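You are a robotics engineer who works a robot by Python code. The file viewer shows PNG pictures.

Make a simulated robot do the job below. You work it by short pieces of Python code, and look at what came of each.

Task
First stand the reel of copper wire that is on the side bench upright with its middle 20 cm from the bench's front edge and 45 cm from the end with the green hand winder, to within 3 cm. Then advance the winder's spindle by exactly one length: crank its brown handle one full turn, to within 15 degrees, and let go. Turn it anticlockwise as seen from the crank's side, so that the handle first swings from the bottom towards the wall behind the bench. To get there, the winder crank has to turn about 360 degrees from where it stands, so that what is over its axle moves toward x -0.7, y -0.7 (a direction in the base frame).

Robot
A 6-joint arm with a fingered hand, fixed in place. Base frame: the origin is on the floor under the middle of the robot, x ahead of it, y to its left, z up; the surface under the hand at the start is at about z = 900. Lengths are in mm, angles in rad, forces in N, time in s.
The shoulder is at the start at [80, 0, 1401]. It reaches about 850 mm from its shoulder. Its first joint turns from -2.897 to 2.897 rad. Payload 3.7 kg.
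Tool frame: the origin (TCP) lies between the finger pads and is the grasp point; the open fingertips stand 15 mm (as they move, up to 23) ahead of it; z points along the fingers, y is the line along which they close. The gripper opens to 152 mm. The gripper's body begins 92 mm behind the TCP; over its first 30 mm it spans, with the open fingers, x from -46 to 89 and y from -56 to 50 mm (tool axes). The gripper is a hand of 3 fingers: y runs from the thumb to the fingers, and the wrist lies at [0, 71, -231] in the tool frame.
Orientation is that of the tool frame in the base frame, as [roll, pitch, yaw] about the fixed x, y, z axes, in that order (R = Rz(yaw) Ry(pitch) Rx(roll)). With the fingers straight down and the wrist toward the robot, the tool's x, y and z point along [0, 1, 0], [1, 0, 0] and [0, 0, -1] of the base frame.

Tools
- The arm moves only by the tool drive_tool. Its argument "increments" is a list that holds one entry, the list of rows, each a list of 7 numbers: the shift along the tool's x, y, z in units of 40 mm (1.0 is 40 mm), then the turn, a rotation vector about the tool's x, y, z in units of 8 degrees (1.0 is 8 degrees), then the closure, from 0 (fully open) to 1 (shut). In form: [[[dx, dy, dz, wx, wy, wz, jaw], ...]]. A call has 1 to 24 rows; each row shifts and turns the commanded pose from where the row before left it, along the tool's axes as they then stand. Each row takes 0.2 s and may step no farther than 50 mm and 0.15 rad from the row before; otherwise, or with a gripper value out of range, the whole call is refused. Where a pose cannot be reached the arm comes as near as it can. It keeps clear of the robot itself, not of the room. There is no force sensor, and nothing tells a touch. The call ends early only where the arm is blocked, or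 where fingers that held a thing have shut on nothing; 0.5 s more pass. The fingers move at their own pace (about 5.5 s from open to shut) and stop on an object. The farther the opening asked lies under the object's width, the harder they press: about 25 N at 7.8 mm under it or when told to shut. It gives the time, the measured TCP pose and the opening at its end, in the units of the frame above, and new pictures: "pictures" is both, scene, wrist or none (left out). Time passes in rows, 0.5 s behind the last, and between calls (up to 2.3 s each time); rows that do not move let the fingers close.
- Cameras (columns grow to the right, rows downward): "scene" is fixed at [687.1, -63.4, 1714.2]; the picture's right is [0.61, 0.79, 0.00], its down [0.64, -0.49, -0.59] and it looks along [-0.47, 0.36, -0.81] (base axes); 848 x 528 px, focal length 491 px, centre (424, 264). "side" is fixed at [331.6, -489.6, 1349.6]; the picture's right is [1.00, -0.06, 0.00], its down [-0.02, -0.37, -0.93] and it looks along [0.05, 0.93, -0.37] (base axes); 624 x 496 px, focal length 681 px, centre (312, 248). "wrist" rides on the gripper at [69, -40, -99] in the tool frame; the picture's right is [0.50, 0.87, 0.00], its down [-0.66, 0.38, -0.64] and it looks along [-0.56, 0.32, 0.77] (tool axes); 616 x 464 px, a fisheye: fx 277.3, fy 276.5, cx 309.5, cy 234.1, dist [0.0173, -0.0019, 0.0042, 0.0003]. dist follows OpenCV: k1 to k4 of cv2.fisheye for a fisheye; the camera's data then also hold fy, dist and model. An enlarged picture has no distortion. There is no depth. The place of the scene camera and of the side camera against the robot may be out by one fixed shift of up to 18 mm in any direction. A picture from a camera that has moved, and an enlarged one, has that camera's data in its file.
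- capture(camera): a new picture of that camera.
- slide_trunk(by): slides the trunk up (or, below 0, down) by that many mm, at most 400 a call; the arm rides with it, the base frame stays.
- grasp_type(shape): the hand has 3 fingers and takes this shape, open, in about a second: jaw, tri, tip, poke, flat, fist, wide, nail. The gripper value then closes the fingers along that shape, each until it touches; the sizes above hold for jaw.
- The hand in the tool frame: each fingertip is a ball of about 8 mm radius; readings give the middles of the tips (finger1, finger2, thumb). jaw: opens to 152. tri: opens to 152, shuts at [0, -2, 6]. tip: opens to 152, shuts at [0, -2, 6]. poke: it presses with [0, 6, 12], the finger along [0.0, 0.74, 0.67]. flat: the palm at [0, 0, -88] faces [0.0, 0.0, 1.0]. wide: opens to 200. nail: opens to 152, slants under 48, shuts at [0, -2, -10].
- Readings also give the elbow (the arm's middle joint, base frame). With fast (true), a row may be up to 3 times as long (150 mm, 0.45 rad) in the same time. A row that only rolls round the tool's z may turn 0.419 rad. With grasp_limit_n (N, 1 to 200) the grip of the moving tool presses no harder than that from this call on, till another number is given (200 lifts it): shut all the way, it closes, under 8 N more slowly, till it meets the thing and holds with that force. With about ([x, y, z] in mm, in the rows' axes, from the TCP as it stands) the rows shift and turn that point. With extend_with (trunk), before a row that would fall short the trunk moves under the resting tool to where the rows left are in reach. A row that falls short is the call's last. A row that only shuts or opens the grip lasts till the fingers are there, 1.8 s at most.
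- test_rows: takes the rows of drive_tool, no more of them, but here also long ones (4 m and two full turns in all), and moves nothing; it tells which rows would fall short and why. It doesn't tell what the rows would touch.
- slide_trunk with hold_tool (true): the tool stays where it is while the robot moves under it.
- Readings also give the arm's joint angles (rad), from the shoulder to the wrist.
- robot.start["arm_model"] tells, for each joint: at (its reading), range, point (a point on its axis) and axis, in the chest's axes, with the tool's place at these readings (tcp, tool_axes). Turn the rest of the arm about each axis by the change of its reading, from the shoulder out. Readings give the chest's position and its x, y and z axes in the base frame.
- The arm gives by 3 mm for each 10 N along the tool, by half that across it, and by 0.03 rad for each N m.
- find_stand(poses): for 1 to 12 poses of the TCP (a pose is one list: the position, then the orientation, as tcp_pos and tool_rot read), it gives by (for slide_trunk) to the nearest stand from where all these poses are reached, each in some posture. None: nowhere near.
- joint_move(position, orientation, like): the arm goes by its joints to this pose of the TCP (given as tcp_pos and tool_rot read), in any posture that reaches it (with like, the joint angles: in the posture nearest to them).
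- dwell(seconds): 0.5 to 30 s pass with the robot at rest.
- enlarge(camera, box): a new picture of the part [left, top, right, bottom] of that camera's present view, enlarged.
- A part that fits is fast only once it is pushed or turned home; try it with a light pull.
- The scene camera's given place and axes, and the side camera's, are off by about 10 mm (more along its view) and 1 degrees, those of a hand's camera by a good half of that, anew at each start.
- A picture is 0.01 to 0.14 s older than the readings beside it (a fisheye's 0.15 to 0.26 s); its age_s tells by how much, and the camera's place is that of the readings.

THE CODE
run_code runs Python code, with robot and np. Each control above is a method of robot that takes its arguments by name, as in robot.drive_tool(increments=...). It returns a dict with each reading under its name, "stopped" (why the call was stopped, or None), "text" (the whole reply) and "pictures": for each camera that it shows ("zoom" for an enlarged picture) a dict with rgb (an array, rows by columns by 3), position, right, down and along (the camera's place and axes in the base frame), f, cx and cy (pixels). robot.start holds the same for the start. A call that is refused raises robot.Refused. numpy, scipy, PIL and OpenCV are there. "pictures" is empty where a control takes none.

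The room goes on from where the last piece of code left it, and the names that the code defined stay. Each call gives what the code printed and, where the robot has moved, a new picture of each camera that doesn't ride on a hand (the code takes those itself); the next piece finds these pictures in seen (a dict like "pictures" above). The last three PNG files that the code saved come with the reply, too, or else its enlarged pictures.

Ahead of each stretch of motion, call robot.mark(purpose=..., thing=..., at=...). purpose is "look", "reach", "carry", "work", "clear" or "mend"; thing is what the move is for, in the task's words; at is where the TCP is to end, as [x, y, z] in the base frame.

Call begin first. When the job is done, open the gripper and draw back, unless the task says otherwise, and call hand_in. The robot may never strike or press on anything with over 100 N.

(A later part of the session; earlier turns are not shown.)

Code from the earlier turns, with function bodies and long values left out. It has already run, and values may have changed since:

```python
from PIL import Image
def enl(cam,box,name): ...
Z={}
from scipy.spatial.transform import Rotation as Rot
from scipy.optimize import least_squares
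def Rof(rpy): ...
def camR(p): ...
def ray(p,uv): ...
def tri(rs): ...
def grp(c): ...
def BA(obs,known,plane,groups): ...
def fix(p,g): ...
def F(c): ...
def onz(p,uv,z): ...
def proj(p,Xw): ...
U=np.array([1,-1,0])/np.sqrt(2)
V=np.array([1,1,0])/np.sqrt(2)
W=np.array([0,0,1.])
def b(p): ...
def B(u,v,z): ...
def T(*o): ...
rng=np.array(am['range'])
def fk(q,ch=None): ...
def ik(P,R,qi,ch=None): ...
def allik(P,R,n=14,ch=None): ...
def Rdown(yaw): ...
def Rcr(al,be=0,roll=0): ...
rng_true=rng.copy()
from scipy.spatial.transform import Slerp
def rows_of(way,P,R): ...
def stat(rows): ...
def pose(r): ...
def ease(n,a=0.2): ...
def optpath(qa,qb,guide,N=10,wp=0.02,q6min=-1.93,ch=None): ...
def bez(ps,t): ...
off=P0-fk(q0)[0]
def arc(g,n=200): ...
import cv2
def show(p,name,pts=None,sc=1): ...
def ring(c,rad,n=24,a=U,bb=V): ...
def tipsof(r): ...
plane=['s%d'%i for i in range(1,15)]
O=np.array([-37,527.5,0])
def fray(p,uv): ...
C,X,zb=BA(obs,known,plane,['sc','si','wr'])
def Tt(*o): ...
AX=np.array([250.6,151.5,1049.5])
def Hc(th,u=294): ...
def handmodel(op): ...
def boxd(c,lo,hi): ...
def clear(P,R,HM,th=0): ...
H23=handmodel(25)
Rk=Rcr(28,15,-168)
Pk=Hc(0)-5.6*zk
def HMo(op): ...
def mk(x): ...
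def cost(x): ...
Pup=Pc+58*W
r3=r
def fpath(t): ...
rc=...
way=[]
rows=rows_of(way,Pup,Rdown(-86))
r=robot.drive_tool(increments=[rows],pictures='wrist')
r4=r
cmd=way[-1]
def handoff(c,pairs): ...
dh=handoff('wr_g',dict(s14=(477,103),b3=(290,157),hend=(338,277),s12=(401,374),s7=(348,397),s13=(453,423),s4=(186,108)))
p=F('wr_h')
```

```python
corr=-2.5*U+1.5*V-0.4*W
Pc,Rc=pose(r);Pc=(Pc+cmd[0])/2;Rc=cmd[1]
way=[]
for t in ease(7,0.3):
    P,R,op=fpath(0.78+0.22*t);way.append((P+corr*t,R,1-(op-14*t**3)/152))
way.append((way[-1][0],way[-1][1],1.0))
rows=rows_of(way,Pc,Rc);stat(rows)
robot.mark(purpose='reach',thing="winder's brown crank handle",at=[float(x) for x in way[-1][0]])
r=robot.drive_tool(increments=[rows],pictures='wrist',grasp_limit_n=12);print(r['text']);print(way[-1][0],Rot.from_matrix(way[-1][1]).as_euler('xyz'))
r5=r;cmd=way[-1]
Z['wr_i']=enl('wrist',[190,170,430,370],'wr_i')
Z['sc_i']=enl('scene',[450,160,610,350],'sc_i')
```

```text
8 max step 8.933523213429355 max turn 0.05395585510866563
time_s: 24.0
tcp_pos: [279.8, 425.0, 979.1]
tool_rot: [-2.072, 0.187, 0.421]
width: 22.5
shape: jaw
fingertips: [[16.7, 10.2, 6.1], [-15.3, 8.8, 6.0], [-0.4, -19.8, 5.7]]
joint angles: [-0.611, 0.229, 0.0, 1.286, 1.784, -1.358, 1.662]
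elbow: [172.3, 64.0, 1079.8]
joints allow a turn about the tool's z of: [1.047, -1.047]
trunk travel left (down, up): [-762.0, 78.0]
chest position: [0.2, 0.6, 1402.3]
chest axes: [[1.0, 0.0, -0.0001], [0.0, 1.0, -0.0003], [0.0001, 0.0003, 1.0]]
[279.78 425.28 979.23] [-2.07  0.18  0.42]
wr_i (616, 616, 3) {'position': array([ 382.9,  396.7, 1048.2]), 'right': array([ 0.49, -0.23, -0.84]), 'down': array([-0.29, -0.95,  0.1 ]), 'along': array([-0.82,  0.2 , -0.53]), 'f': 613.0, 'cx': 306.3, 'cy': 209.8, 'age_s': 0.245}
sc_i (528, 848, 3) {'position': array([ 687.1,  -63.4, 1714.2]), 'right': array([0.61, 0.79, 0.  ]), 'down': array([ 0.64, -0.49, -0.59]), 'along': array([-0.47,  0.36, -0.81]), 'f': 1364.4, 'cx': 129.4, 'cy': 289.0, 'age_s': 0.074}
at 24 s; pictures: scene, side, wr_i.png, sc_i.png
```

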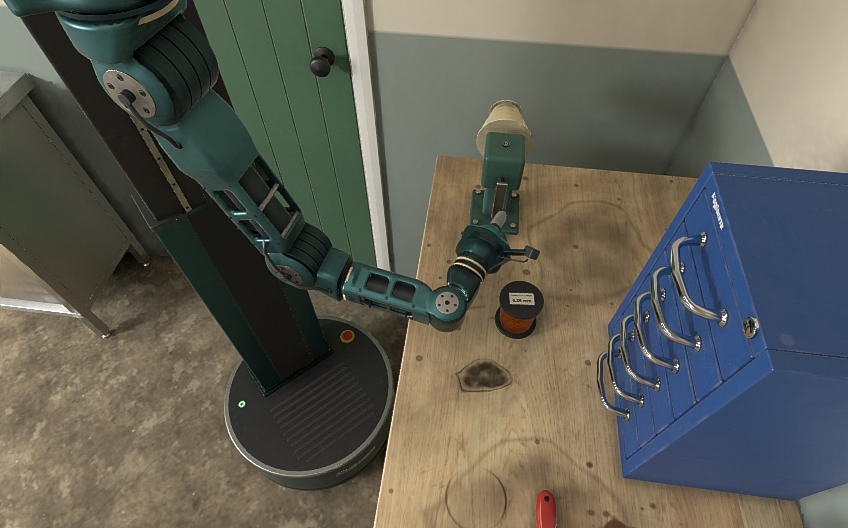

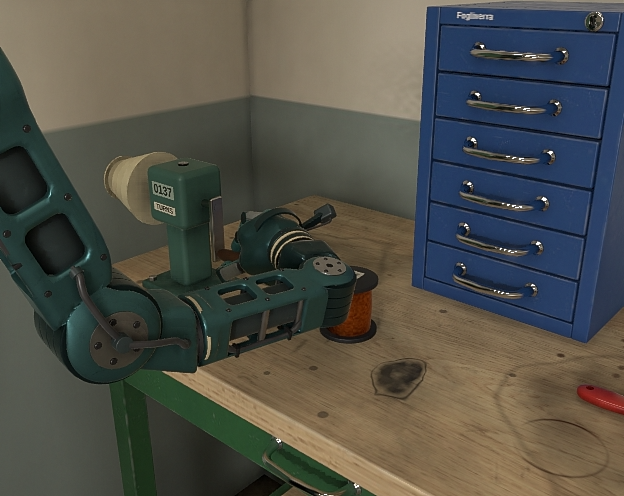

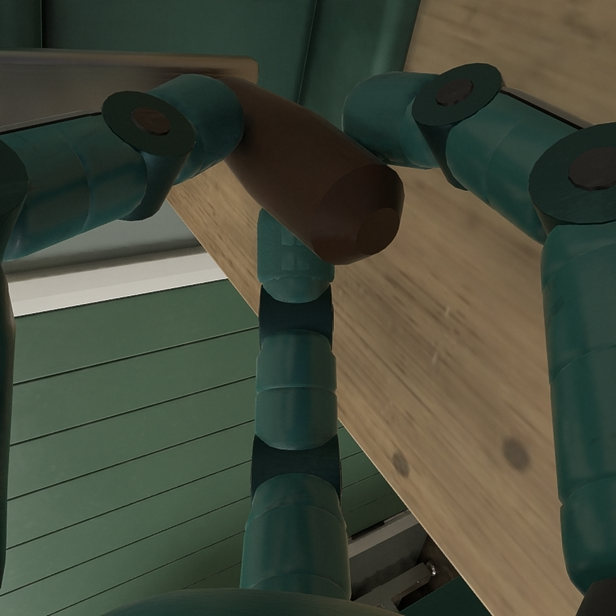

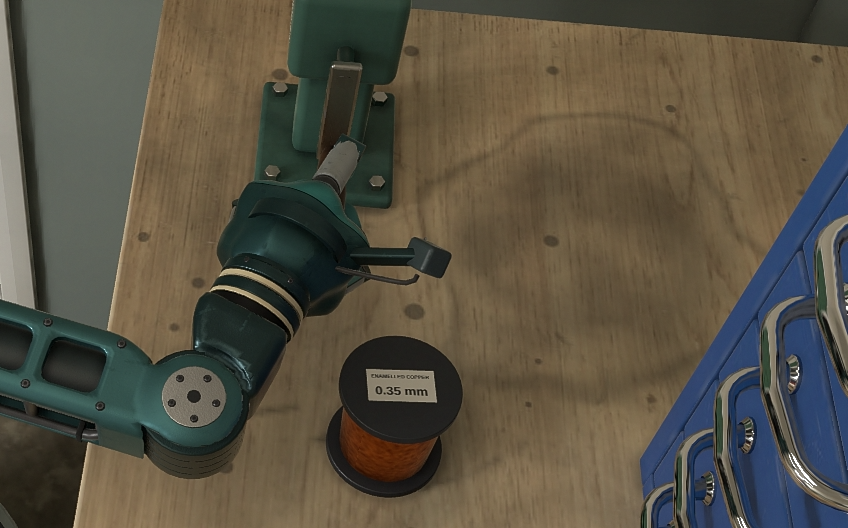

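```python
RAD=73.0;AX[2]=977+RAD
Pk0=cmd[0].copy()
def Pth(th): return Pk0+Hc(th)-Hc(0)
full=[(Pth(t),Rk,1.0) for t in range(15,361,15)]
print(robot.test_rows(increments=[rows_of(full,Pk0,Rk)])['text'])
way=[(Pth(90*t),Rk,1.0) for t in ease(11,0.22)]
rows=rows_of(way,Pk0,Rk);stat(rows)
robot.mark(purpose='work',thing="winder's brown crank handle",at=[float(x) for x in way[-1][0]])
r=robot.drive_tool(increments=[rows],pictures='wrist');print(r['text']);print(way[-1][0])
r6=r;cmd=way[-1]
Z['wr_j']=enl('wrist',[190,170,430,370],'wr_j')
Z['sc_j']=enl('scene',[460,130,580,240],'sc_j')
Z['si_j']=enl('side',[140,140,320,290],'si_j')
for c in ['sc_j','si_j']:
    show(F(c),c,[Hc(90,323.4),Hc(90,251),X['axle']])
```

```text
every row is in reach
fingertips at the last pose, as now bent (base frame): [[292.0, 432.0, 964.0], [263.0, 420.0, 971.0], [275.0, 440.0, 993.0]]
11 max step 13.23381097377961 max turn 0.0
time_s: 26.5
tcp_pos: [330.6, 479.4, 1052.0]
tool_rot: [-2.07, 0.184, 0.426]
width: 19.6
shape: jaw
fingertips: [[16.4, 10.4, 6.3], [-18.2, 9.9, 7.4], [-0.2, -6.9, 0.7]]
joint angles: [-0.641, 0.454, 0.0, 1.213, 1.749, -1.306, 1.805]
elbow: [225.7, 108.5, 1109.7]
joints allow a turn about the tool's z of: [0.873, -1.222]
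trunk travel left (down, up): [-762.0, 78.0]
chest position: [0.8, 1.9, 1401.9]
chest axes: [[1.0, 0.0001, -0.0006], [-0.0001, 1.0, -0.0011], [0.0006, 0.0011, 1.0]]
[ 331.4   476.9  1052.23]
wr_j (616, 616, 3) {'position': array([ 434.7,  452.2, 1119.8]), 'right': array([ 0.49, -0.23, -0.84]), 'down': array([-0.29, -0.95,  0.09]), 'along': array([-0.82,  0.2 , -0.54]), 'f': 613.0, 'cx': 306.3, 'cy': 209.8, 'age_s': 0.246}
sc_j (528, 848, 3) {'position': array([ 687.1,  -63.4, 1714.2]), 'right': array([0.61, 0.79, 0.  ]), 'down': array([ 0.64, -0.49, -0.59]), 'along': array([-0.47,  0.36, -0.81]), 'f': 2356.6, 'cx': -36.8, 'cy': 643.2, 'age_s': 0.102}
si_j (496, 624, 3) {'position': array([ 331.6, -489.6, 1349.6]), 'right': array([ 1.  , -0.06,  0.  ]), 'down': array([-0.02, -0.37, -0.93]), 'along': array([ 0.05,  0.93, -0.37]), 'f': 2253.1, 'cx': 583.1, 'cy': 357.1, 'age_s': 0.092}
at 29 s; pictures: scene, side, wr_j.png, sc_j.png, si_j.png
```

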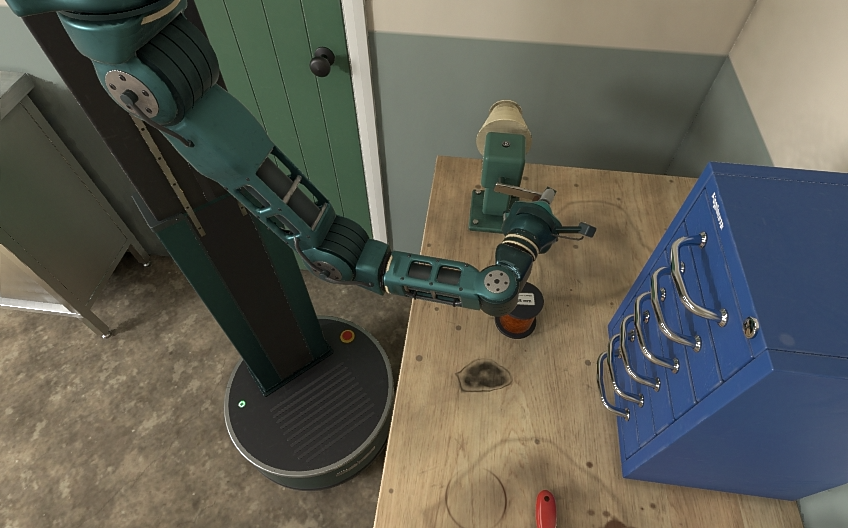

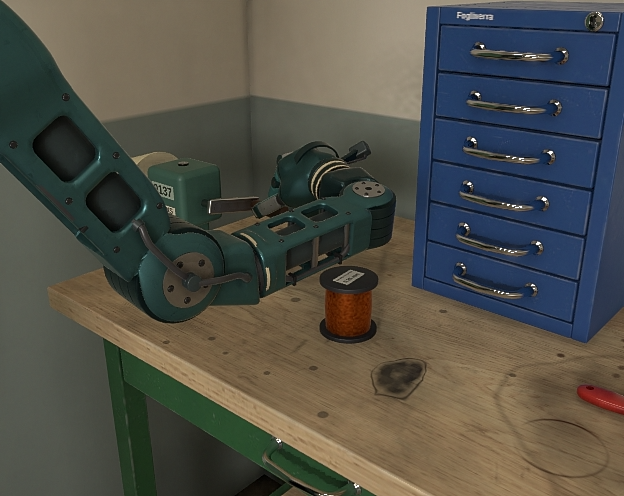

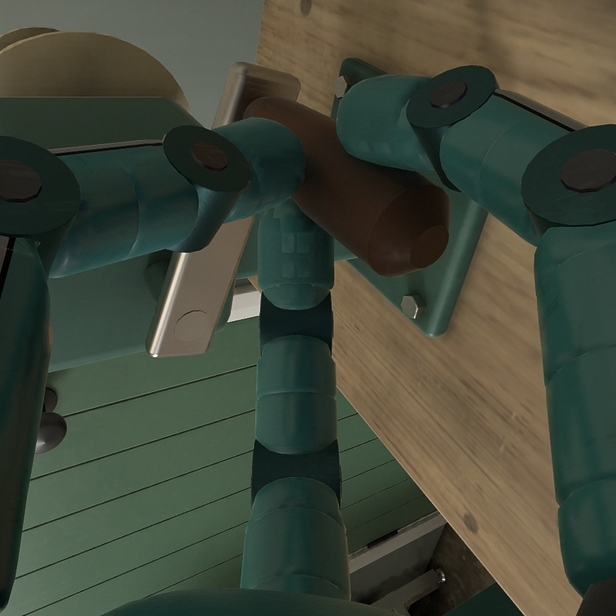

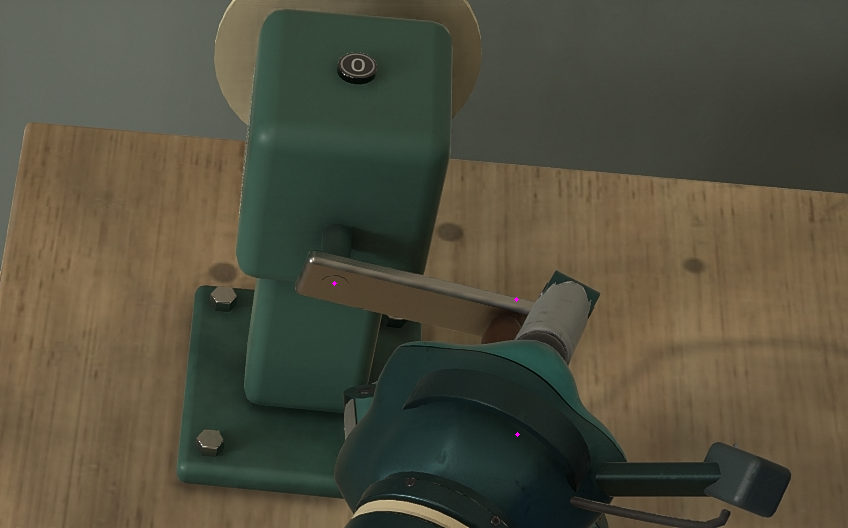

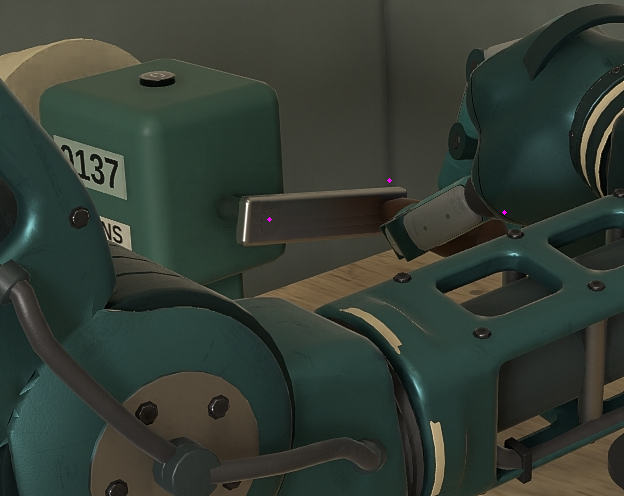

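```python
rr=robot.capture(camera='wrist');print(rr['text'])
def onu(p,uv,u):
    o,d=ray(p,uv);return o+d*(u-(o-O)@U)/(d@U)
def ang(x):
    y=b(x);return np.degrees(np.arctan2(y[1]-AX[1],AX[2]-y[2]))%360,np.hypot(y[1]-AX[1],AX[2]-y[2])
a=b(onu(F('si_j'),(245,245),250.6));c=b(onu(F('si_j'),(380,233),250.6));print('side edge angle',np.degrees(np.arctan2(c[1]-a[1],a[2]-c[2])))
a=b(onu(F('sc_j'),(301,294),250.6));c=b(onu(F('sc_j'),(482,336),250.6));print('scene edge angle',np.degrees(np.arctan2(c[1]-a[1],a[2]-c[2])))
d6=handoff('wr_j',dict(axle=(190,326),b3=(408,305),s4=(306,2)))
p=F('wr_j');p['position']=p['position']+d6
he=onu(p,(430,246),323.4);print('hend',b(he),ang(he))
P6,R6=pose(r6)
for t in r6['fingertips']:
    x=b(P6+d6+R6@np.array(t));print('tip',x,'rel',x[1:]-b(he)[1:],np.linalg.norm(x[1:]-b(he)[1:]))
d5=handoff('wr_i',dict(s7=(400,463),s12=(516,454),hend=(377,233)))
P5,R5=pose(r5)
for t in r5['fingertips']:
    x=b(P5+d5+R5@np.array(t));print('tip at start',x,'rel',x[1:]-b(X['hend'])[1:],np.linalg.norm(x[1:]-b(X['hend'])[1:]))
Z['wr_k']=enl('wrist',[270,195,385,290],'wr_k')
im=Z['wr_k']['rgb'].astype(float);Image.fromarray(np.clip(im*2.6,0,255).astype('uint8')).save('wr_k.png')
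im=cv2.resize(Z['wr_i']['rgb'][40:320,170:450],None,fx=2.2,fy=2.2,interpolation=cv2.INTER_CUBIC).astype(float);Image.fromarray(np.clip(im*2.6,0,255).astype('uint8')).save('wr_i2.png')
```

```text
taken
side edge angle 78.78601933481195
scene edge angle 78.87897458678519
true minus read (u,v,z) [32.56 44.64 17.51] [ -1.65  36.32  10.56 -92.36 -10.76  60.77  18.2    2.85   5.84]
hend [ 323.4   246.43 1016.82] (np.float64(70.73488530064702), np.float64(100.56335001691264))
tip [ 330.87  283.76 1054.57] rel [37.33 37.75] 53.090780061394504
tip [ 317.78  252.33 1060.81] rel [ 5.9  43.99] 44.38641191232753
tip [ 323.13  272.73 1075.17] rel [26.3  58.35] 64.006186144408
true minus read (u,v,z) [ 2.68 -1.32  1.63] [-1.09 -0.04 -2.13  1.6   1.78 -0.88  0.32 -0.94  0.54]
tip at start [303.81 163.64 965.95] rel [ 12.29 -10.86] 16.404827640176666
tip at start [292.15 134.7  973.16] rel [-16.65  -3.66] 17.05095302049147
tip at start [286.44 157.56 995.17] rel [ 6.21 18.36] 19.37966663987343
wr_k (616, 616, 3) {'position': array([ 434.7,  452.1, 1120. ]), 'right': array([ 0.49, -0.23, -0.84]), 'down': array([-0.29, -0.95,  0.09]), 'along': array([-0.82,  0.2 , -0.54]), 'f': 1439.3, 'cx': 208.9, 'cy': 261.7, 'age_s': 0.241}
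at 32 s; pictures: wr_k.png, wr_i2.png
```

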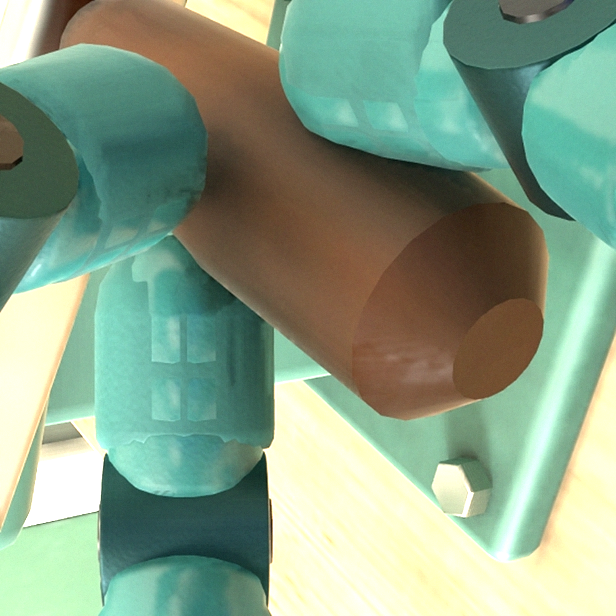

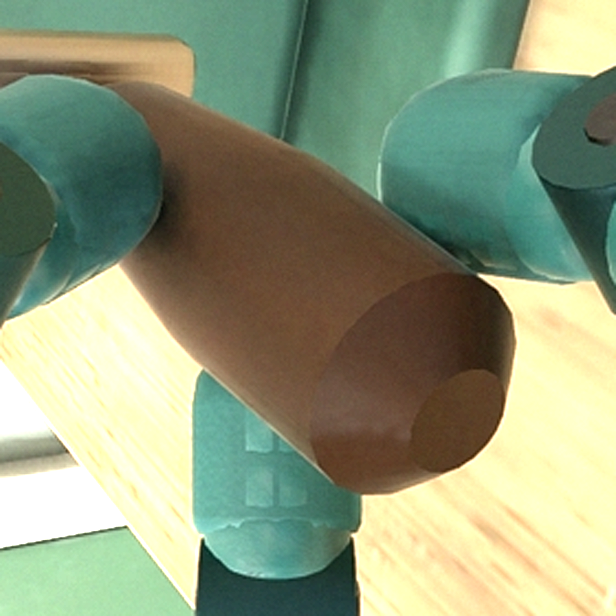

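```python
d6=handoff('wr_j',dict(axle=(190,326),b2=(408,305),b3=(340,86)))
p=F('wr_j');p['position']=p['position']+d6
he=onu(p,(430,246),323.4);print('hend',b(he),ang(he))
for t in r6['fingertips']:
    x=b(P6+d6+R6@np.array(t));print('tip',x,'rel',x[1:]-b(he)[1:],np.linalg.norm(x[1:]-b(he)[1:]))
print(b(Hc(78.8)))
Z['wr_l']=enl('wrist',[332,222,376,266],'wr_l')
def rect(p,d,c,name,u=317.3):
    q=dict(p);q['position']=p['position']+d
    gv,gz=np.meshgrid(np.linspace(-16,16,480),np.linspace(16,-16,480))
    Xs=B(u,c[1],c[2])+gv.reshape(-1,1)*V+gz.reshape(-1,1)*W
    uv=proj(q,Xs).reshape(480,480,2).astype('float32')
    return np.clip(cv2.remap(np.ascontiguousarray(p['rgb']),uv[...,0],uv[...,1],cv2.INTER_CUBIC).astype(float)*3,0,255).astype('uint8')
Image.fromarray(np.hstack([rect(F('wr_i'),d5,b(X['hend']),'a'),rect(F('wr_l'),d6,b(he),'b')])).save('rect.png')
```

```text
true minus read (u,v,z) [40.53 12.41  7.02] [-27.34 -35.58 -37.13 -19.72  69.69  64.48  12.48  -6.63   2.34]
hend [323.4  207.91 996.87] (np.float64(46.71928997446858), np.float64(77.4924593187336))
tip [ 338.84  251.54 1044.07] rel [43.63 47.2 ] 64.27412487207926
tip [ 325.75  220.11 1050.32] rel [12.19 53.44] 54.81814693354426
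tip [ 331.1   240.51 1064.68] rel [32.59 67.81] 75.23275831053823
[ 294.    223.11 1035.82]
wr_l (616, 616, 3) {'position': array([ 434.7,  452.1, 1120. ]), 'right': array([ 0.49, -0.23, -0.84]), 'down': array([-0.29, -0.95,  0.09]), 'along': array([-0.82,  0.2 , -0.54]), 'f': 2298.0, 'cx': -67.0, 'cy': 223.1, 'age_s': 0.232}
at 34 s; pictures: wr_l.png, rect.png
```

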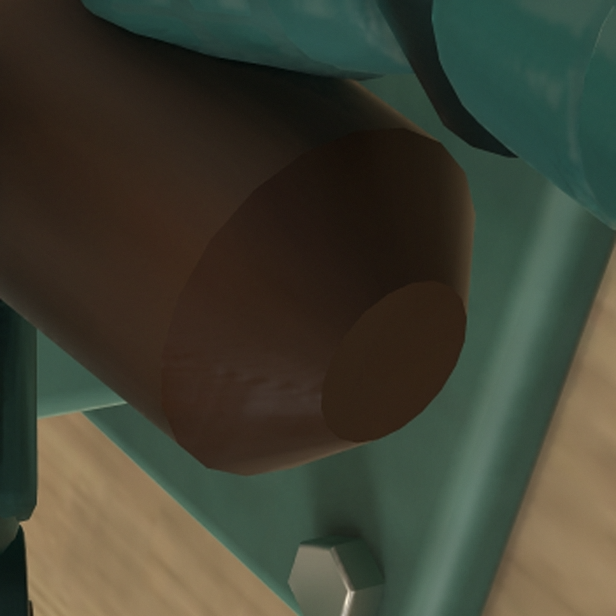

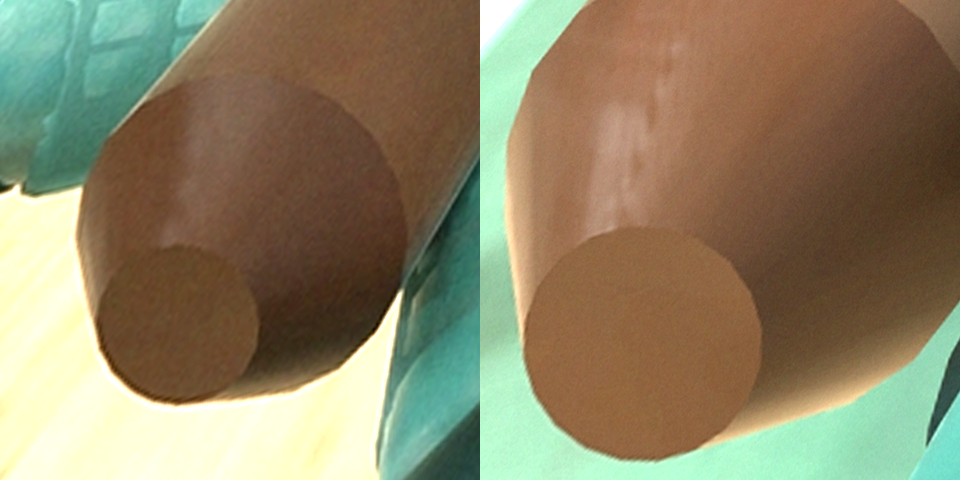

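```python
for k in ['axle','b2','b3','s4']: print(k,proj(F('wr_j'),X[k]))
d6=handoff('wr_j',dict(axle=(190,326),b3=(408,305)))
p=F('wr_j');p['position']=p['position']+d6
he=onu(p,(430,246),323.4);print('hend',b(he),ang(he))
for t in r6['fingertips']:
    x=b(P6+d6+R6@np.array(t));print('tip',x,'rel',x[1:]-b(he)[1:],np.linalg.norm(x[1:]-b(he)[1:]))
Image.fromarray(np.hstack([rect(F('wr_i'),d5,b(X['hend']),'a'),rect(F('wr_l'),d6,b(he),'b')])).save('rect.png')
show(p,'wr_j',[X[k] for k in ['axle','b2','b3','s4']]+[x+d6 for x in tipsof(r6)]+[he,he-73*U]+ring(he-22*U,11.5,16,V,W),1.5)
```

```text
axle [[187.87 334.7 ]]
b2 [[413.44 313.1 ]]
b3 [[463.82 162.74]]
s4 [[309.67   7.64]]
true minus read (u,v,z) [66.87 88.53 42.65] [ 11.92  46.99 -13.71 -60.76  36.63   5.1   14.22]
hend [ 323.4   263.23 1001.26] (np.float64(66.43176744502978), np.float64(121.89375894828667))
tip [ 365.19  327.66 1079.7 ] rel [64.43 78.44] 101.51043983411566
tip [ 352.09  296.22 1085.95] rel [33.   84.69] 90.88746685360022
tip [ 357.45  316.62 1100.31] rel [53.4  99.05] 112.52375930293822
at 34 s; pictures: rect.png, wr_j.png
```

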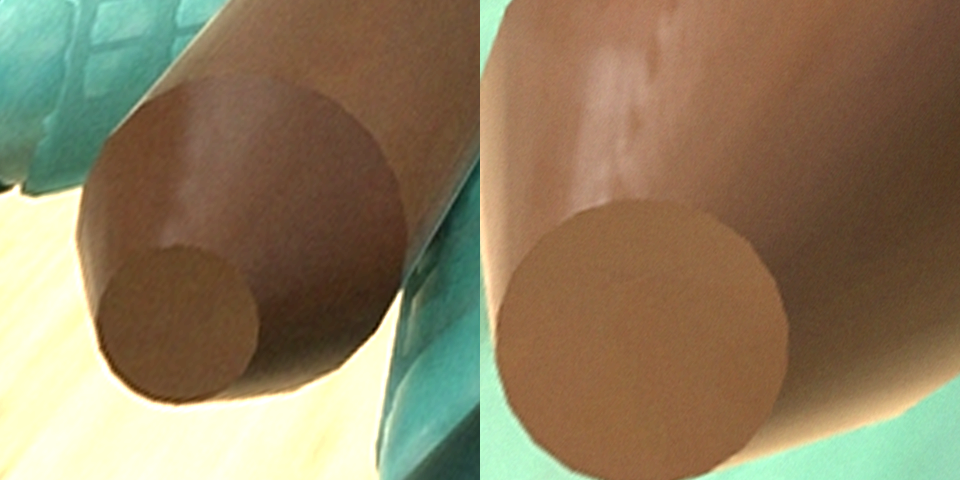

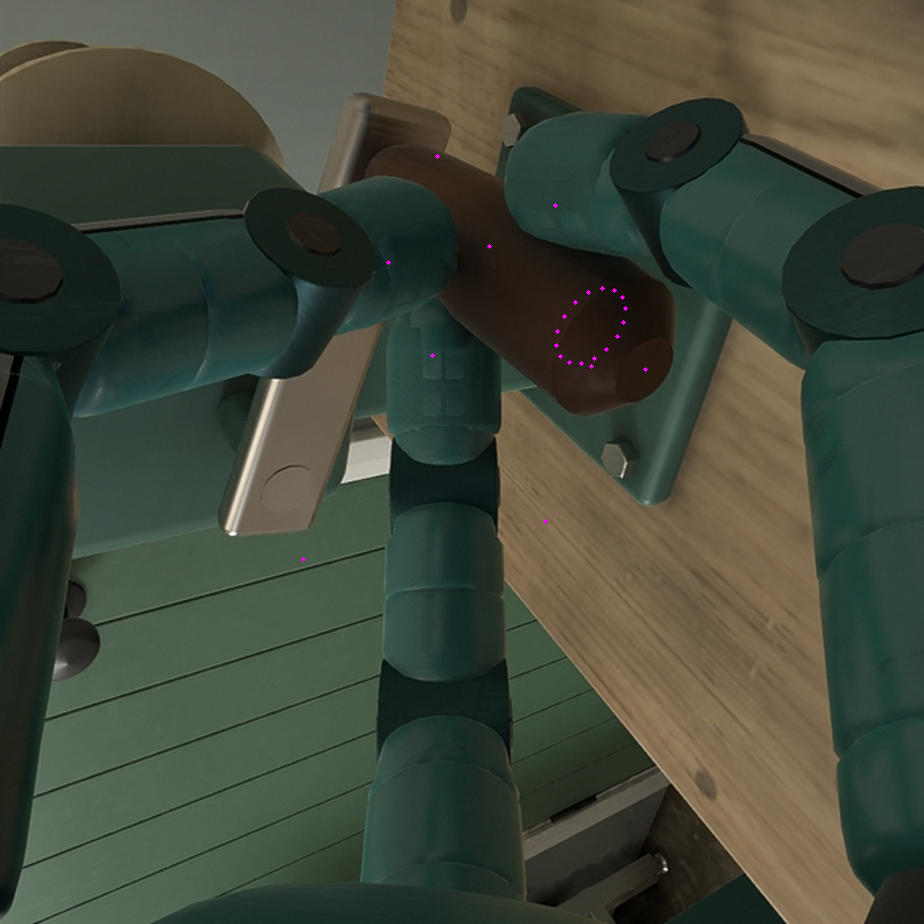

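```python
d6=handoff('wr_j',dict(axle=(190,326),b2=(408,305),s4=(306,3),s7=(471,522)))
p=F('wr_j');p['position']=p['position']+d6
he=onu(p,(430,246),323.4);print('hend',b(he),ang(he))
for t in r6['fingertips']:
    x=b(P6+d6+R6@np.array(t));print('tip',x,'rel',x[1:]-b(he)[1:],np.linalg.norm(x[1:]-b(he)[1:]))
Image.fromarray(np.hstack([rect(F('wr_i'),d5,b(X['hend']),'a'),rect(F('wr_l'),d6,b(he),'b')])).save('rect.png')
show(p,'wr_j',[X[k] for k in ['axle','b2','b3','s4']]+[x+d6 for x in tipsof(r6)]+[he,he-73*U]+ring(he-22*U,11.5,16,V,W),1.5)
```

```text
true minus read (u,v,z) [ 4.23 -0.88  1.7 ] [-1.77 -2.6   3.07  1.04  2.73  1.85 -2.51  1.7   0.79 -1.2   0.57]
hend [ 323.4   223.29 1034.61] (np.float64(77.89732542765816), np.float64(73.42626526638135))
tip [ 302.54  238.25 1038.75] rel [14.96  4.15] 15.522906050558536
tip [ 289.45  206.82 1045.  ] rel [-16.48  10.39] 19.479746144670518
tip [ 294.8   227.22 1059.36] rel [ 3.93 24.75] 25.06322833482533
at 34 s; pictures: rect.png, wr_j.png
```

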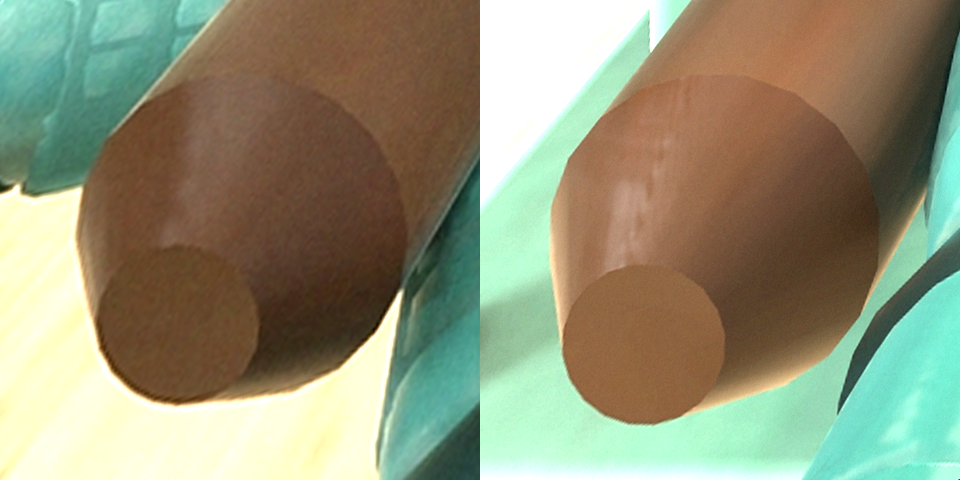

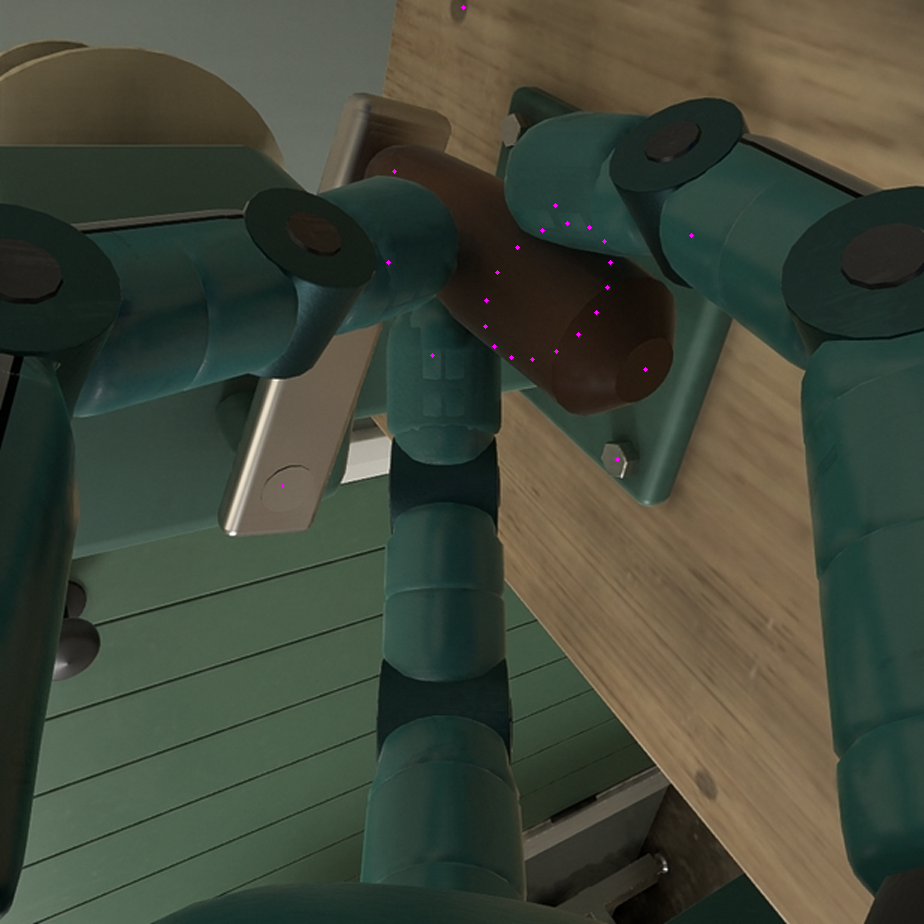

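```python
from scipy.interpolate import PchipInterpolator as PC
thk=[79,120,180,240,300,330,360]
def mkR(al,be,ro):
    fa,fb,fr=PC(thk,al,extrapolate=True),PC(thk,be,extrapolate=True),PC(thk,ro,extrapolate=True)
    return lambda th:Rcr(float(fa(th)),float(fb(th)),float(fr(th)))
def behind(th,R):
    e=R@np.array([0.866,0.5,0]);t=np.radians(th);tang=V*np.cos(t)+W*np.sin(t);rad=V*np.sin(t)-W*np.cos(t)
    return np.degrees(np.arctan2(e@rad,-e@tang))
def Pof(th,R): return Hc(th)-5.8*R[:,2]+corr
def report(fR):
    q=np.array(r['joint angles']);rng[5,0]=-2.6;rng[6]=[-3.4,3.4]
    for th in [79,90]+list(range(105,361,15)):
        R=fR(th);P=Pof(th,R);q,e=ik(P-off,R,q);J=fk(q)[2]
        print(th,'tilt %.0f behind %.0f'%(np.degrees(np.arccos(-R[:,2]@U)),behind(th,R)),clear(P-corr,R,H23,th)[[0,1,2,4]],q,round(e,3),'elb',b(J[3]).round(),'wr',b(J[5]).round())
    rng[:]=rng_true
fR=mkR([24,18,8,2,12,19,23],[13,15,24,31,28,23,18],[-130,-156,-208,-268,-328,-354,-372])
report(fR)
```

```text
79 tilt 27 behind 16 [41.02 95.9  26.57 41.57] [-0.66  0.34  0.    1.36  1.56 -0.95  2.46] 0.0 elb [ 475. -143. 1093.] wr [ 508.  119. 1093.]
90 tilt 26 behind 12 [ 50.91 109.19  27.3   37.08] [-0.65  0.36  0.    1.34  1.65 -1.    2.34] 0.0 elb [ 477. -138. 1096.] wr [ 512.  124. 1095.]
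105 tilt 24 behind 7 [ 66.17 128.48  28.21  37.72] [-0.64  0.37  0.    1.34  1.76 -1.07  2.18] 0.0 elb [ 479. -135. 1097.] wr [ 517.  126. 1098.]
120 tilt 23 behind 3 [ 75.92 137.99  29.05  46.34] [-0.63  0.37  0.    1.35  1.87 -1.16  2.01] 0.0 elb [ 480. -136. 1097.] wr [ 521.  125. 1100.]
135 tilt 23 behind 0 [ 78.94 137.98  29.68  64.23] [-0.62  0.35  0.    1.37  1.96 -1.25  1.83] 0.0 elb [ 481. -141. 1094.] wr [ 523.  119. 1100.]
150 tilt 23 behind -1 [ 82.31 136.33  29.34  91.91] [-0.62  0.32  0.    1.41  2.02 -1.36  1.64] 0.0 elb [ 480. -151. 1090.] wr [ 525.  109. 1098.]
165 tilt 24 behind -2 [ 87.26 134.58  28.57 127.41] [-0.61  0.29  0.    1.46  2.06 -1.47  1.44] 0.0 elb [ 479. -162. 1085.] wr [ 526.   97. 1097.]
180 tilt 25 behind -2 [ 94.27 133.88  27.47 160.13] [-0.6   0.25  0.    1.52  2.06 -1.58  1.25] 0.0 elb [ 478. -175. 1080.] wr [ 527.   84. 1096.]
195 tilt 27 behind -1 [102.65 133.15  26.15 180.91] [-0.59  0.21  0.    1.57  2.02 -1.7   1.04] 0.0 elb [ 477. -188. 1076.] wr [ 529.   70. 1095.]
210 tilt 29 behind 0 [112.31 131.91  24.75 204.62] [-0.58  0.16  0.    1.63  1.94 -1.8   0.81] 0.0 elb [ 475. -202. 1071.] wr [ 530.   55. 1094.]
225 tilt 30 behind 1 [122.62 131.33  23.56 229.22] [-0.56  0.12  0.    1.68  1.82 -1.88  0.56] 0.0 elb [ 473. -216. 1068.] wr [ 531.   40. 1093.]
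240 tilt 31 behind 1 [119.16 127.29  23.1  250.83] [-0.56  0.09  0.    1.73  1.66 -1.95  0.31] 0.0 elb [ 471. -227. 1065.] wr [ 531.   28. 1094.]
255 tilt 31 behind -1 [109.92 119.23  23.68 251.31] [-0.56  0.07  0.    1.77  1.48 -1.99  0.07] 0.0 elb [ 470. -234. 1064.] wr [ 529.   21. 1099.]
270 tilt 31 behind -4 [100.63 114.31  25.46 244.01] [-0.57  0.06  0.    1.82  1.27 -2.   -0.16] 0.0 elb [ 468. -237. 1064.] wr [ 524.   17. 1108.]
285 tilt 30 behind -7 [ 91.87  89.34  28.33 234.59] [-0.6   0.05  0.    1.85  1.06 -1.98 -0.39] 0.0 elb [ 466. -237. 1064.] wr [ 514.   17. 1117.]
300 tilt 30 behind -9 [ 84.19  66.54  25.83 223.58] [-0.64  0.06  0.    1.87  0.86 -1.92 -0.6 ] 0.0 elb [ 465. -235. 1064.] wr [ 503.   20. 1123.]
315 tilt 30 behind -9 [ 78.69  49.96  24.02 210.77] [-0.68  0.09  0.    1.86  0.69 -1.86 -0.81] 0.0 elb [ 463. -225. 1066.] wr [ 490.   30. 1129.]
330 tilt 30 behind -10 [ 67.49  39.98  23.58 197.55] [-0.72  0.13  0.    1.82  0.55 -1.79 -1.01] 0.0 elb [ 462. -211. 1069.] wr [ 479.   45. 1132.]
345 tilt 29 behind -13 [ 48.62  35.35  24.16 184.75] [-0.74  0.18  0.    1.76  0.46 -1.71 -1.18] 0.0 elb [ 461. -196. 1073.] wr [ 472.   61. 1133.]
360 tilt 29 behind -18 [ 31.11  35.93  25.3  172.33] [-0.75  0.23  0.    1.69  0.42 -1.63 -1.33] 0.0 elb [ 460. -178. 1078.] wr [ 468.   80. 1135.]
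at 34 s; pictures: none, as the robot has not moved
```

```python
fR=mkR([24,18,6,-4,7,17,23],[13,15,24,31,30,24,18],[-130,-156,-208,-268,-328,-354,-372])
report(fR)
Pc,Rc=pose(r)
Ra=fR(78.5);Pa=Pof(78.5,Ra)
tst=[(Pa,Ra,0.7)]+[(Pof(t,fR(t)),fR(t),0.86) for t in np.linspace(91,361,23)]
tx=robot.test_rows(increments=[rows_of(tst,cmd[0],Rk)])['text'];print(tx)
if 'every row' in tx:
    jo=1-44/152
    sl2=Slerp([0,1],Rot.from_matrix([Rk,Ra]))
    way=[(cmd[0],Rk,jo)]
    for tp,tr in zip([0.25,0.6,0.88,1,1,1,1],[0.03,0.14,0.33,0.54,0.75,0.92,1]):
        way.append((cmd[0]+(Pa-cmd[0])*tp,sl2(tr).as_matrix(),jo))
        print(clear(way[-1][0],way[-1][1],HMo(44),78.5))
    rows=rows_of(way,cmd[0],Rk);stat(rows)
    robot.mark(purpose='mend',thing="winder's brown crank handle",at=[float(x) for x in Pa])
    r=robot.drive_tool(increments=[rows],pictures='wrist');print(r['text']);print(Pa,Rot.from_matrix(Ra).as_euler('xyz'))
    r7=r;cmd=way[-1]
    Z['wr_m']=enl('wrist',[190,150,430,370],'wr_m')
    Z['sc_m2']=enl('scene',[460,130,620,340],'sc_m2')
    show(F('wr_m'),'wr_m',[X[k] for k in ['axle','b2','b3']+plane]+[he]+tipsof(r))
```

```text
79 tilt 27 behind 16 [41.02 95.9  26.57 41.57] [-0.66  0.34  0.    1.36  1.56 -0.95  2.46] 0.0 elb [ 475. -143. 1093.] wr [ 508.  119. 1093.]
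90 tilt 26 behind 12 [ 51.   109.32  27.29  37.07] [-0.65  0.36  0.    1.34  1.65 -1.    2.34] 0.0 elb [ 477. -138. 1096.] wr [ 512.  124. 1095.]
105 tilt 25 behind 7 [ 66.24 128.62  28.21  37.7 ] [-0.64  0.37  0.    1.34  1.76 -1.07  2.18] 0.0 elb [ 479. -135. 1097.] wr [ 517.  126. 1098.]
120 tilt 23 behind 3 [ 75.92 137.99  29.05  46.34] [-0.63  0.37  0.    1.35  1.87 -1.16  2.01] 0.0 elb [ 480. -136. 1097.] wr [ 521.  125. 1100.]
135 tilt 22 behind 0 [ 78.   136.88  29.65  64.28] [-0.62  0.35  0.    1.37  1.96 -1.26  1.83] 0.0 elb [ 481. -141. 1094.] wr [ 523.  119. 1099.]
150 tilt 22 behind -1 [ 79.88 133.47  29.56  92.12] [-0.62  0.32  0.    1.4   2.04 -1.36  1.63] 0.0 elb [ 480. -151. 1090.] wr [ 525.  109. 1096.]
165 tilt 23 behind -2 [ 82.85 129.27  28.97 127.94] [-0.61  0.29  0.    1.44  2.08 -1.47  1.42] 0.0 elb [ 479. -163. 1085.] wr [ 525.   97. 1091.]
180 tilt 25 behind -2 [ 87.47 125.41  28.04 160.13] [-0.6   0.25  0.    1.48  2.09 -1.59  1.21] 0.0 elb [ 478. -175. 1080.] wr [ 526.   85. 1088.]
195 tilt 26 behind -1 [ 92.77 120.14  26.89 180.99] [-0.59  0.21  0.    1.52  2.06 -1.71  0.97] 0.0 elb [ 476. -188. 1076.] wr [ 527.   71. 1082.]
210 tilt 28 behind 1 [ 99.45 113.53  25.49 204.96] [-0.58  0.16  0.    1.56  1.99 -1.82  0.71] 0.0 elb [ 474. -203. 1071.] wr [ 528.   56. 1076.]
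225 tilt 30 behind 3 [108.24 108.47  24.07 230.  ] [-0.57  0.12  0.    1.6   1.87 -1.89  0.44] 0.0 elb [ 472. -217. 1068.] wr [ 529.   41. 1071.]
240 tilt 31 behind 3 [117.46 107.51  23.16 250.47] [-0.56  0.08  0.    1.64  1.71 -1.94  0.17] 0.0 elb [ 471. -228. 1065.] wr [ 530.   29. 1070.]
255 tilt 31 behind 2 [108.31 112.85  23.2  250.47] [-0.55  0.06  0.    1.69  1.53 -1.96 -0.07] 0.0 elb [ 469. -237. 1064.] wr [ 530.   19. 1075.]
270 tilt 31 behind -1 [ 99.28 103.74  24.42 244.06] [-0.56  0.04  0.    1.75  1.32 -1.94 -0.28] 0.0 elb [ 467. -244. 1063.] wr [ 527.   12. 1084.]
285 tilt 31 behind -5 [ 90.86  83.78  26.84 235.84] [-0.58  0.02  0.    1.81  1.11 -1.9  -0.48] 0.0 elb [ 465. -248. 1062.] wr [ 519.    8. 1095.]
300 tilt 31 behind -8 [ 83.37  61.23  26.95 225.94] [-0.62  0.02  0.    1.84  0.92 -1.83 -0.66] 0.0 elb [ 463. -249. 1062.] wr [ 507.    8. 1104.]
315 tilt 30 behind -10 [ 77.45  45.85  24.53 212.76] [-0.66  0.05  0.    1.85  0.73 -1.79 -0.83] 0.0 elb [ 463. -237. 1063.] wr [ 495.   20. 1115.]
330 tilt 29 behind -10 [ 68.04  37.6   23.71 198.36] [-0.71  0.11  0.    1.81  0.58 -1.75 -1.01] 0.0 elb [ 462. -217. 1067.] wr [ 483.   39. 1125.]
345 tilt 29 behind -13 [ 48.53  34.27  24.14 184.98] [-0.74  0.17  0.    1.76  0.48 -1.69 -1.18] 0.0 elb [ 461. -198. 1072.] wr [ 474.   59. 1130.]
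360 tilt 29 behind -18 [ 31.11  35.93  25.3  172.33] [-0.75  0.23  0.    1.69  0.42 -1.63 -1.33] 0.0 elb [ 460. -178. 1078.] wr [ 468.   80. 1135.]
every row is in reach
fingertips at the last pose, as now bent (base frame): [[259.0, 425.0, 982.0], [288.0, 443.0, 989.0], [282.0, 425.0, 972.0]]
[ 65.07 118.27  19.64   1.63  38.57]
[ 59.5  110.81  20.65   2.92  36.43]
[ 51.2  103.08  22.38   5.    33.96]
[45.29 97.93 23.62  6.29 33.44]
[41.92 94.82 22.16  6.08 35.26]
[40.21 92.29 21.14  5.77 38.42]
[39.74 91.32 20.72  5.64 40.37]
8 max step 5.210403428587266 max turn 0.13792257178763054
time_s: 38.6
tcp_pos: [330.6, 475.9, 1038.2]
tool_rot: [-2.172, 0.783, 0.104]
width: 44.2
shape: jaw
fingertips: [[26.1, 14.3, 6.3], [-25.3, 14.9, 5.5], [-0.5, -29.8, 6.5]]
joint angles: [-0.661, 0.339, 0.0, 1.361, 1.562, -0.939, 2.463]
elbow: [195.4, 89.0, 1090.1]
joints allow a turn about the tool's z of: [0.349, -2.269]
trunk travel left (down, up): [-762.0, 78.0]
chest position: [0.5, 0.6, 1401.4]
chest axes: [[1.0, 0.0, -0.0001], [0.0, 1.0, -0.0001], [0.0001, 0.0001, 1.0]]
[ 330.7   475.66 1037.41] [-2.18  0.78  0.1 ]
wr_m (616, 616, 3) {'position': array([ 446.4,  428.1, 1054.2]), 'right': array([-0.1 , -0.5 , -0.86]), 'down': array([-0.36, -0.79,  0.5 ]), 'along': array([-0.93,  0.36, -0.1 ]), 'f': 613.0, 'cx': 306.3, 'cy': 235.4, 'age_s': 0.225}
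sc_m2 (528, 848, 3) {'position': array([ 687.1,  -63.4, 1714.2]), 'right': array([0.61, 0.79, 0.  ]), 'down': array([ 0.64, -0.49, -0.59]), 'along': array([-0.47,  0.36, -0.81]), 'f': 1234.4, 'cx': 132.3, 'cy': 336.9, 'age_s': 0.053}
at 39 s; pictures: scene, side, sc_m2.png, wr_m.png
```

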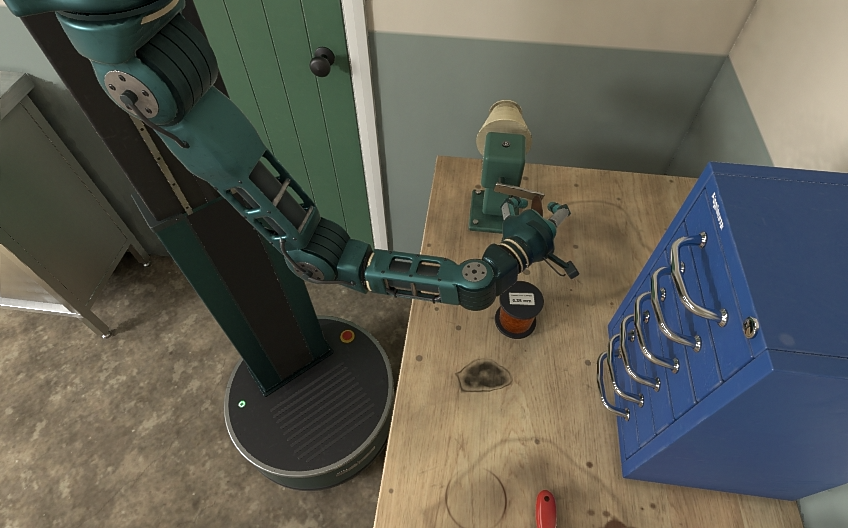

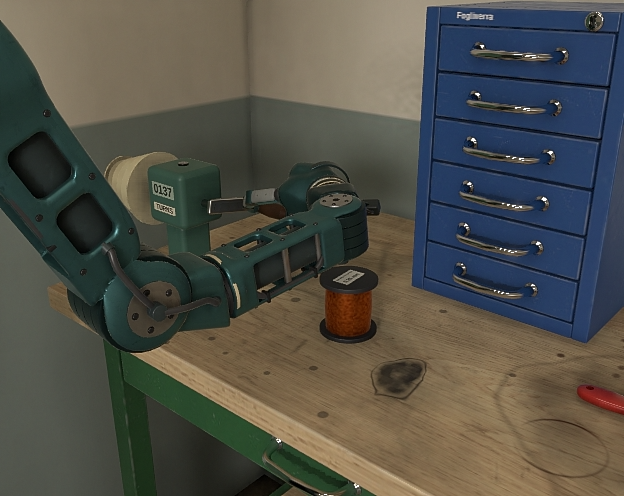

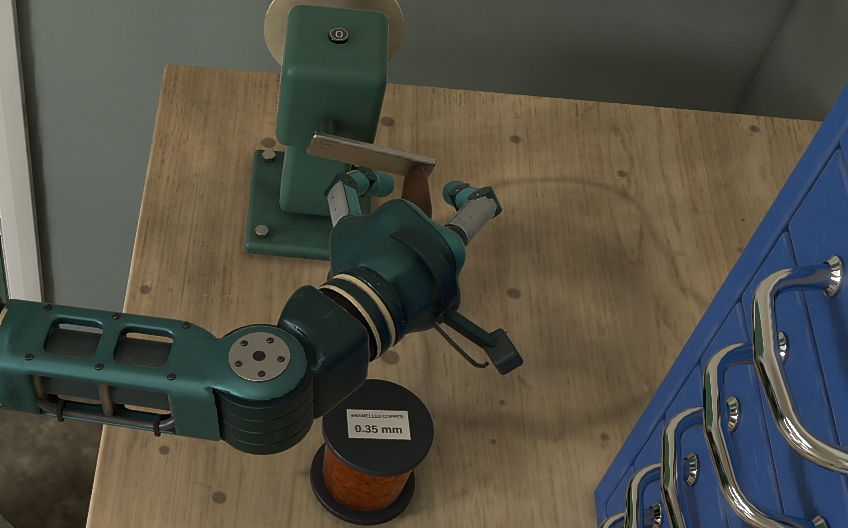

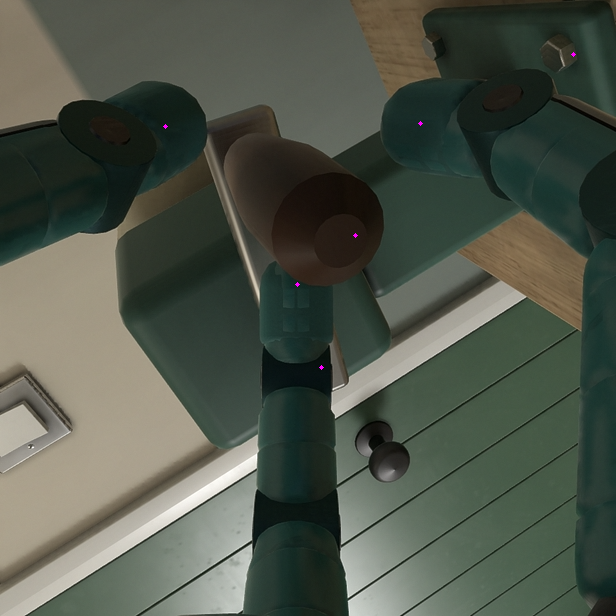

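```python
jc=1-20.5/152
way=[(cmd[0],cmd[1],jc)]
for t in ease(17,0.18):
    th=78.5+(200-78.5)*t;R=fR(th);way.append((Pof(th,R),R,jc))
rows=rows_of(way,cmd[0],cmd[1]);stat(rows)
if np.radians(8*np.linalg.norm(np.array(rows)[:,3:6],axis=1).max())>0.149:
    way=way[:1]
    for t in ease(20,0.18):
        th=78.5+(200-78.5)*t;R=fR(th);way.append((Pof(th,R),R,jc))
    rows=rows_of(way,cmd[0],cmd[1]);stat(rows)
robot.mark(purpose='work',thing="winder's brown crank handle",at=[float(x) for x in way[-1][0]])
r=robot.drive_tool(increments=[rows],pictures='wrist',grasp_limit_n=25);print(r['text']);print(way[-1][0],Rot.from_matrix(way[-1][1]).as_euler('xyz'))
r8=r;cmd=way[-1]
Z['wr_n']=enl('wrist',[190,150,430,370],'wr_n')
Z['sc_n']=enl('scene',[430,120,570,240],'sc_n')
Z['si_n']=enl('side',[130,100,310,270],'si_n')
for c in ['sc_n','si_n']:
    show(F(c),c,[Hc(200,323.4),Hc(200,251),X['axle']])
```

```text
18 max step 11.220744902993786 max turn 0.14583028933267925
time_s: 43.8
tcp_pos: [259.2, 407.5, 1119.5]
tool_rot: [-1.609, -0.83, 0.349]
width: 24.1
shape: jaw
fingertips: [[18.4, 10.5, 5.7], [-16.0, 8.9, 5.3], [1.0, -15.3, 4.2]]
joint angles: [-0.592, 0.192, 0.0, 1.527, 2.042, -1.756, 0.876]
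elbow: [161.8, 53.3, 1072.8]
joints allow a turn about the tool's z of: [1.92, -0.873]
trunk travel left (down, up): [-762.0, 78.0]
chest position: [0.1, 0.5, 1401.4]
chest axes: [[1.0, 0.0001, 0.0002], [-0.0001, 1.0, -0.0001], [-0.0002, 0.0001, 1.0]]
[ 261.45  406.4  1118.38] [-1.62 -0.83  0.35]
wr_n (616, 616, 3) {'position': array([ 305.9,  320.3, 1199.8]), 'right': array([ 0.93,  0.3 , -0.21]), 'down': array([ 0.05, -0.68, -0.73]), 'along': array([-0.36,  0.67, -0.65]), 'f': 613.0, 'cx': 306.3, 'cy': 235.4, 'age_s': 0.237}
sc_n (528, 848, 3) {'position': array([ 687.1,  -63.4, 1714.2]), 'right': array([0.61, 0.79, 0.  ]), 'down': array([ 0.64, -0.49, -0.59]), 'along': array([-0.47,  0.36, -0.81]), 'f': 2160.2, 'cx': 89.6, 'cy': 633.6, 'age_s': 0.066}
si_n (496, 624, 3) {'position': array([ 331.6, -489.6, 1349.6]), 'right': array([ 1.  , -0.06,  0.  ]), 'down': array([-0.02, -0.37, -0.93]), 'along': array([ 0.05,  0.93, -0.37]), 'f': 1988.0, 'cx': 580.4, 'cy': 431.8, 'age_s': 0.076}
at 44 s; pictures: scene, side, wr_n.png, sc_n.png, si_n.png
```

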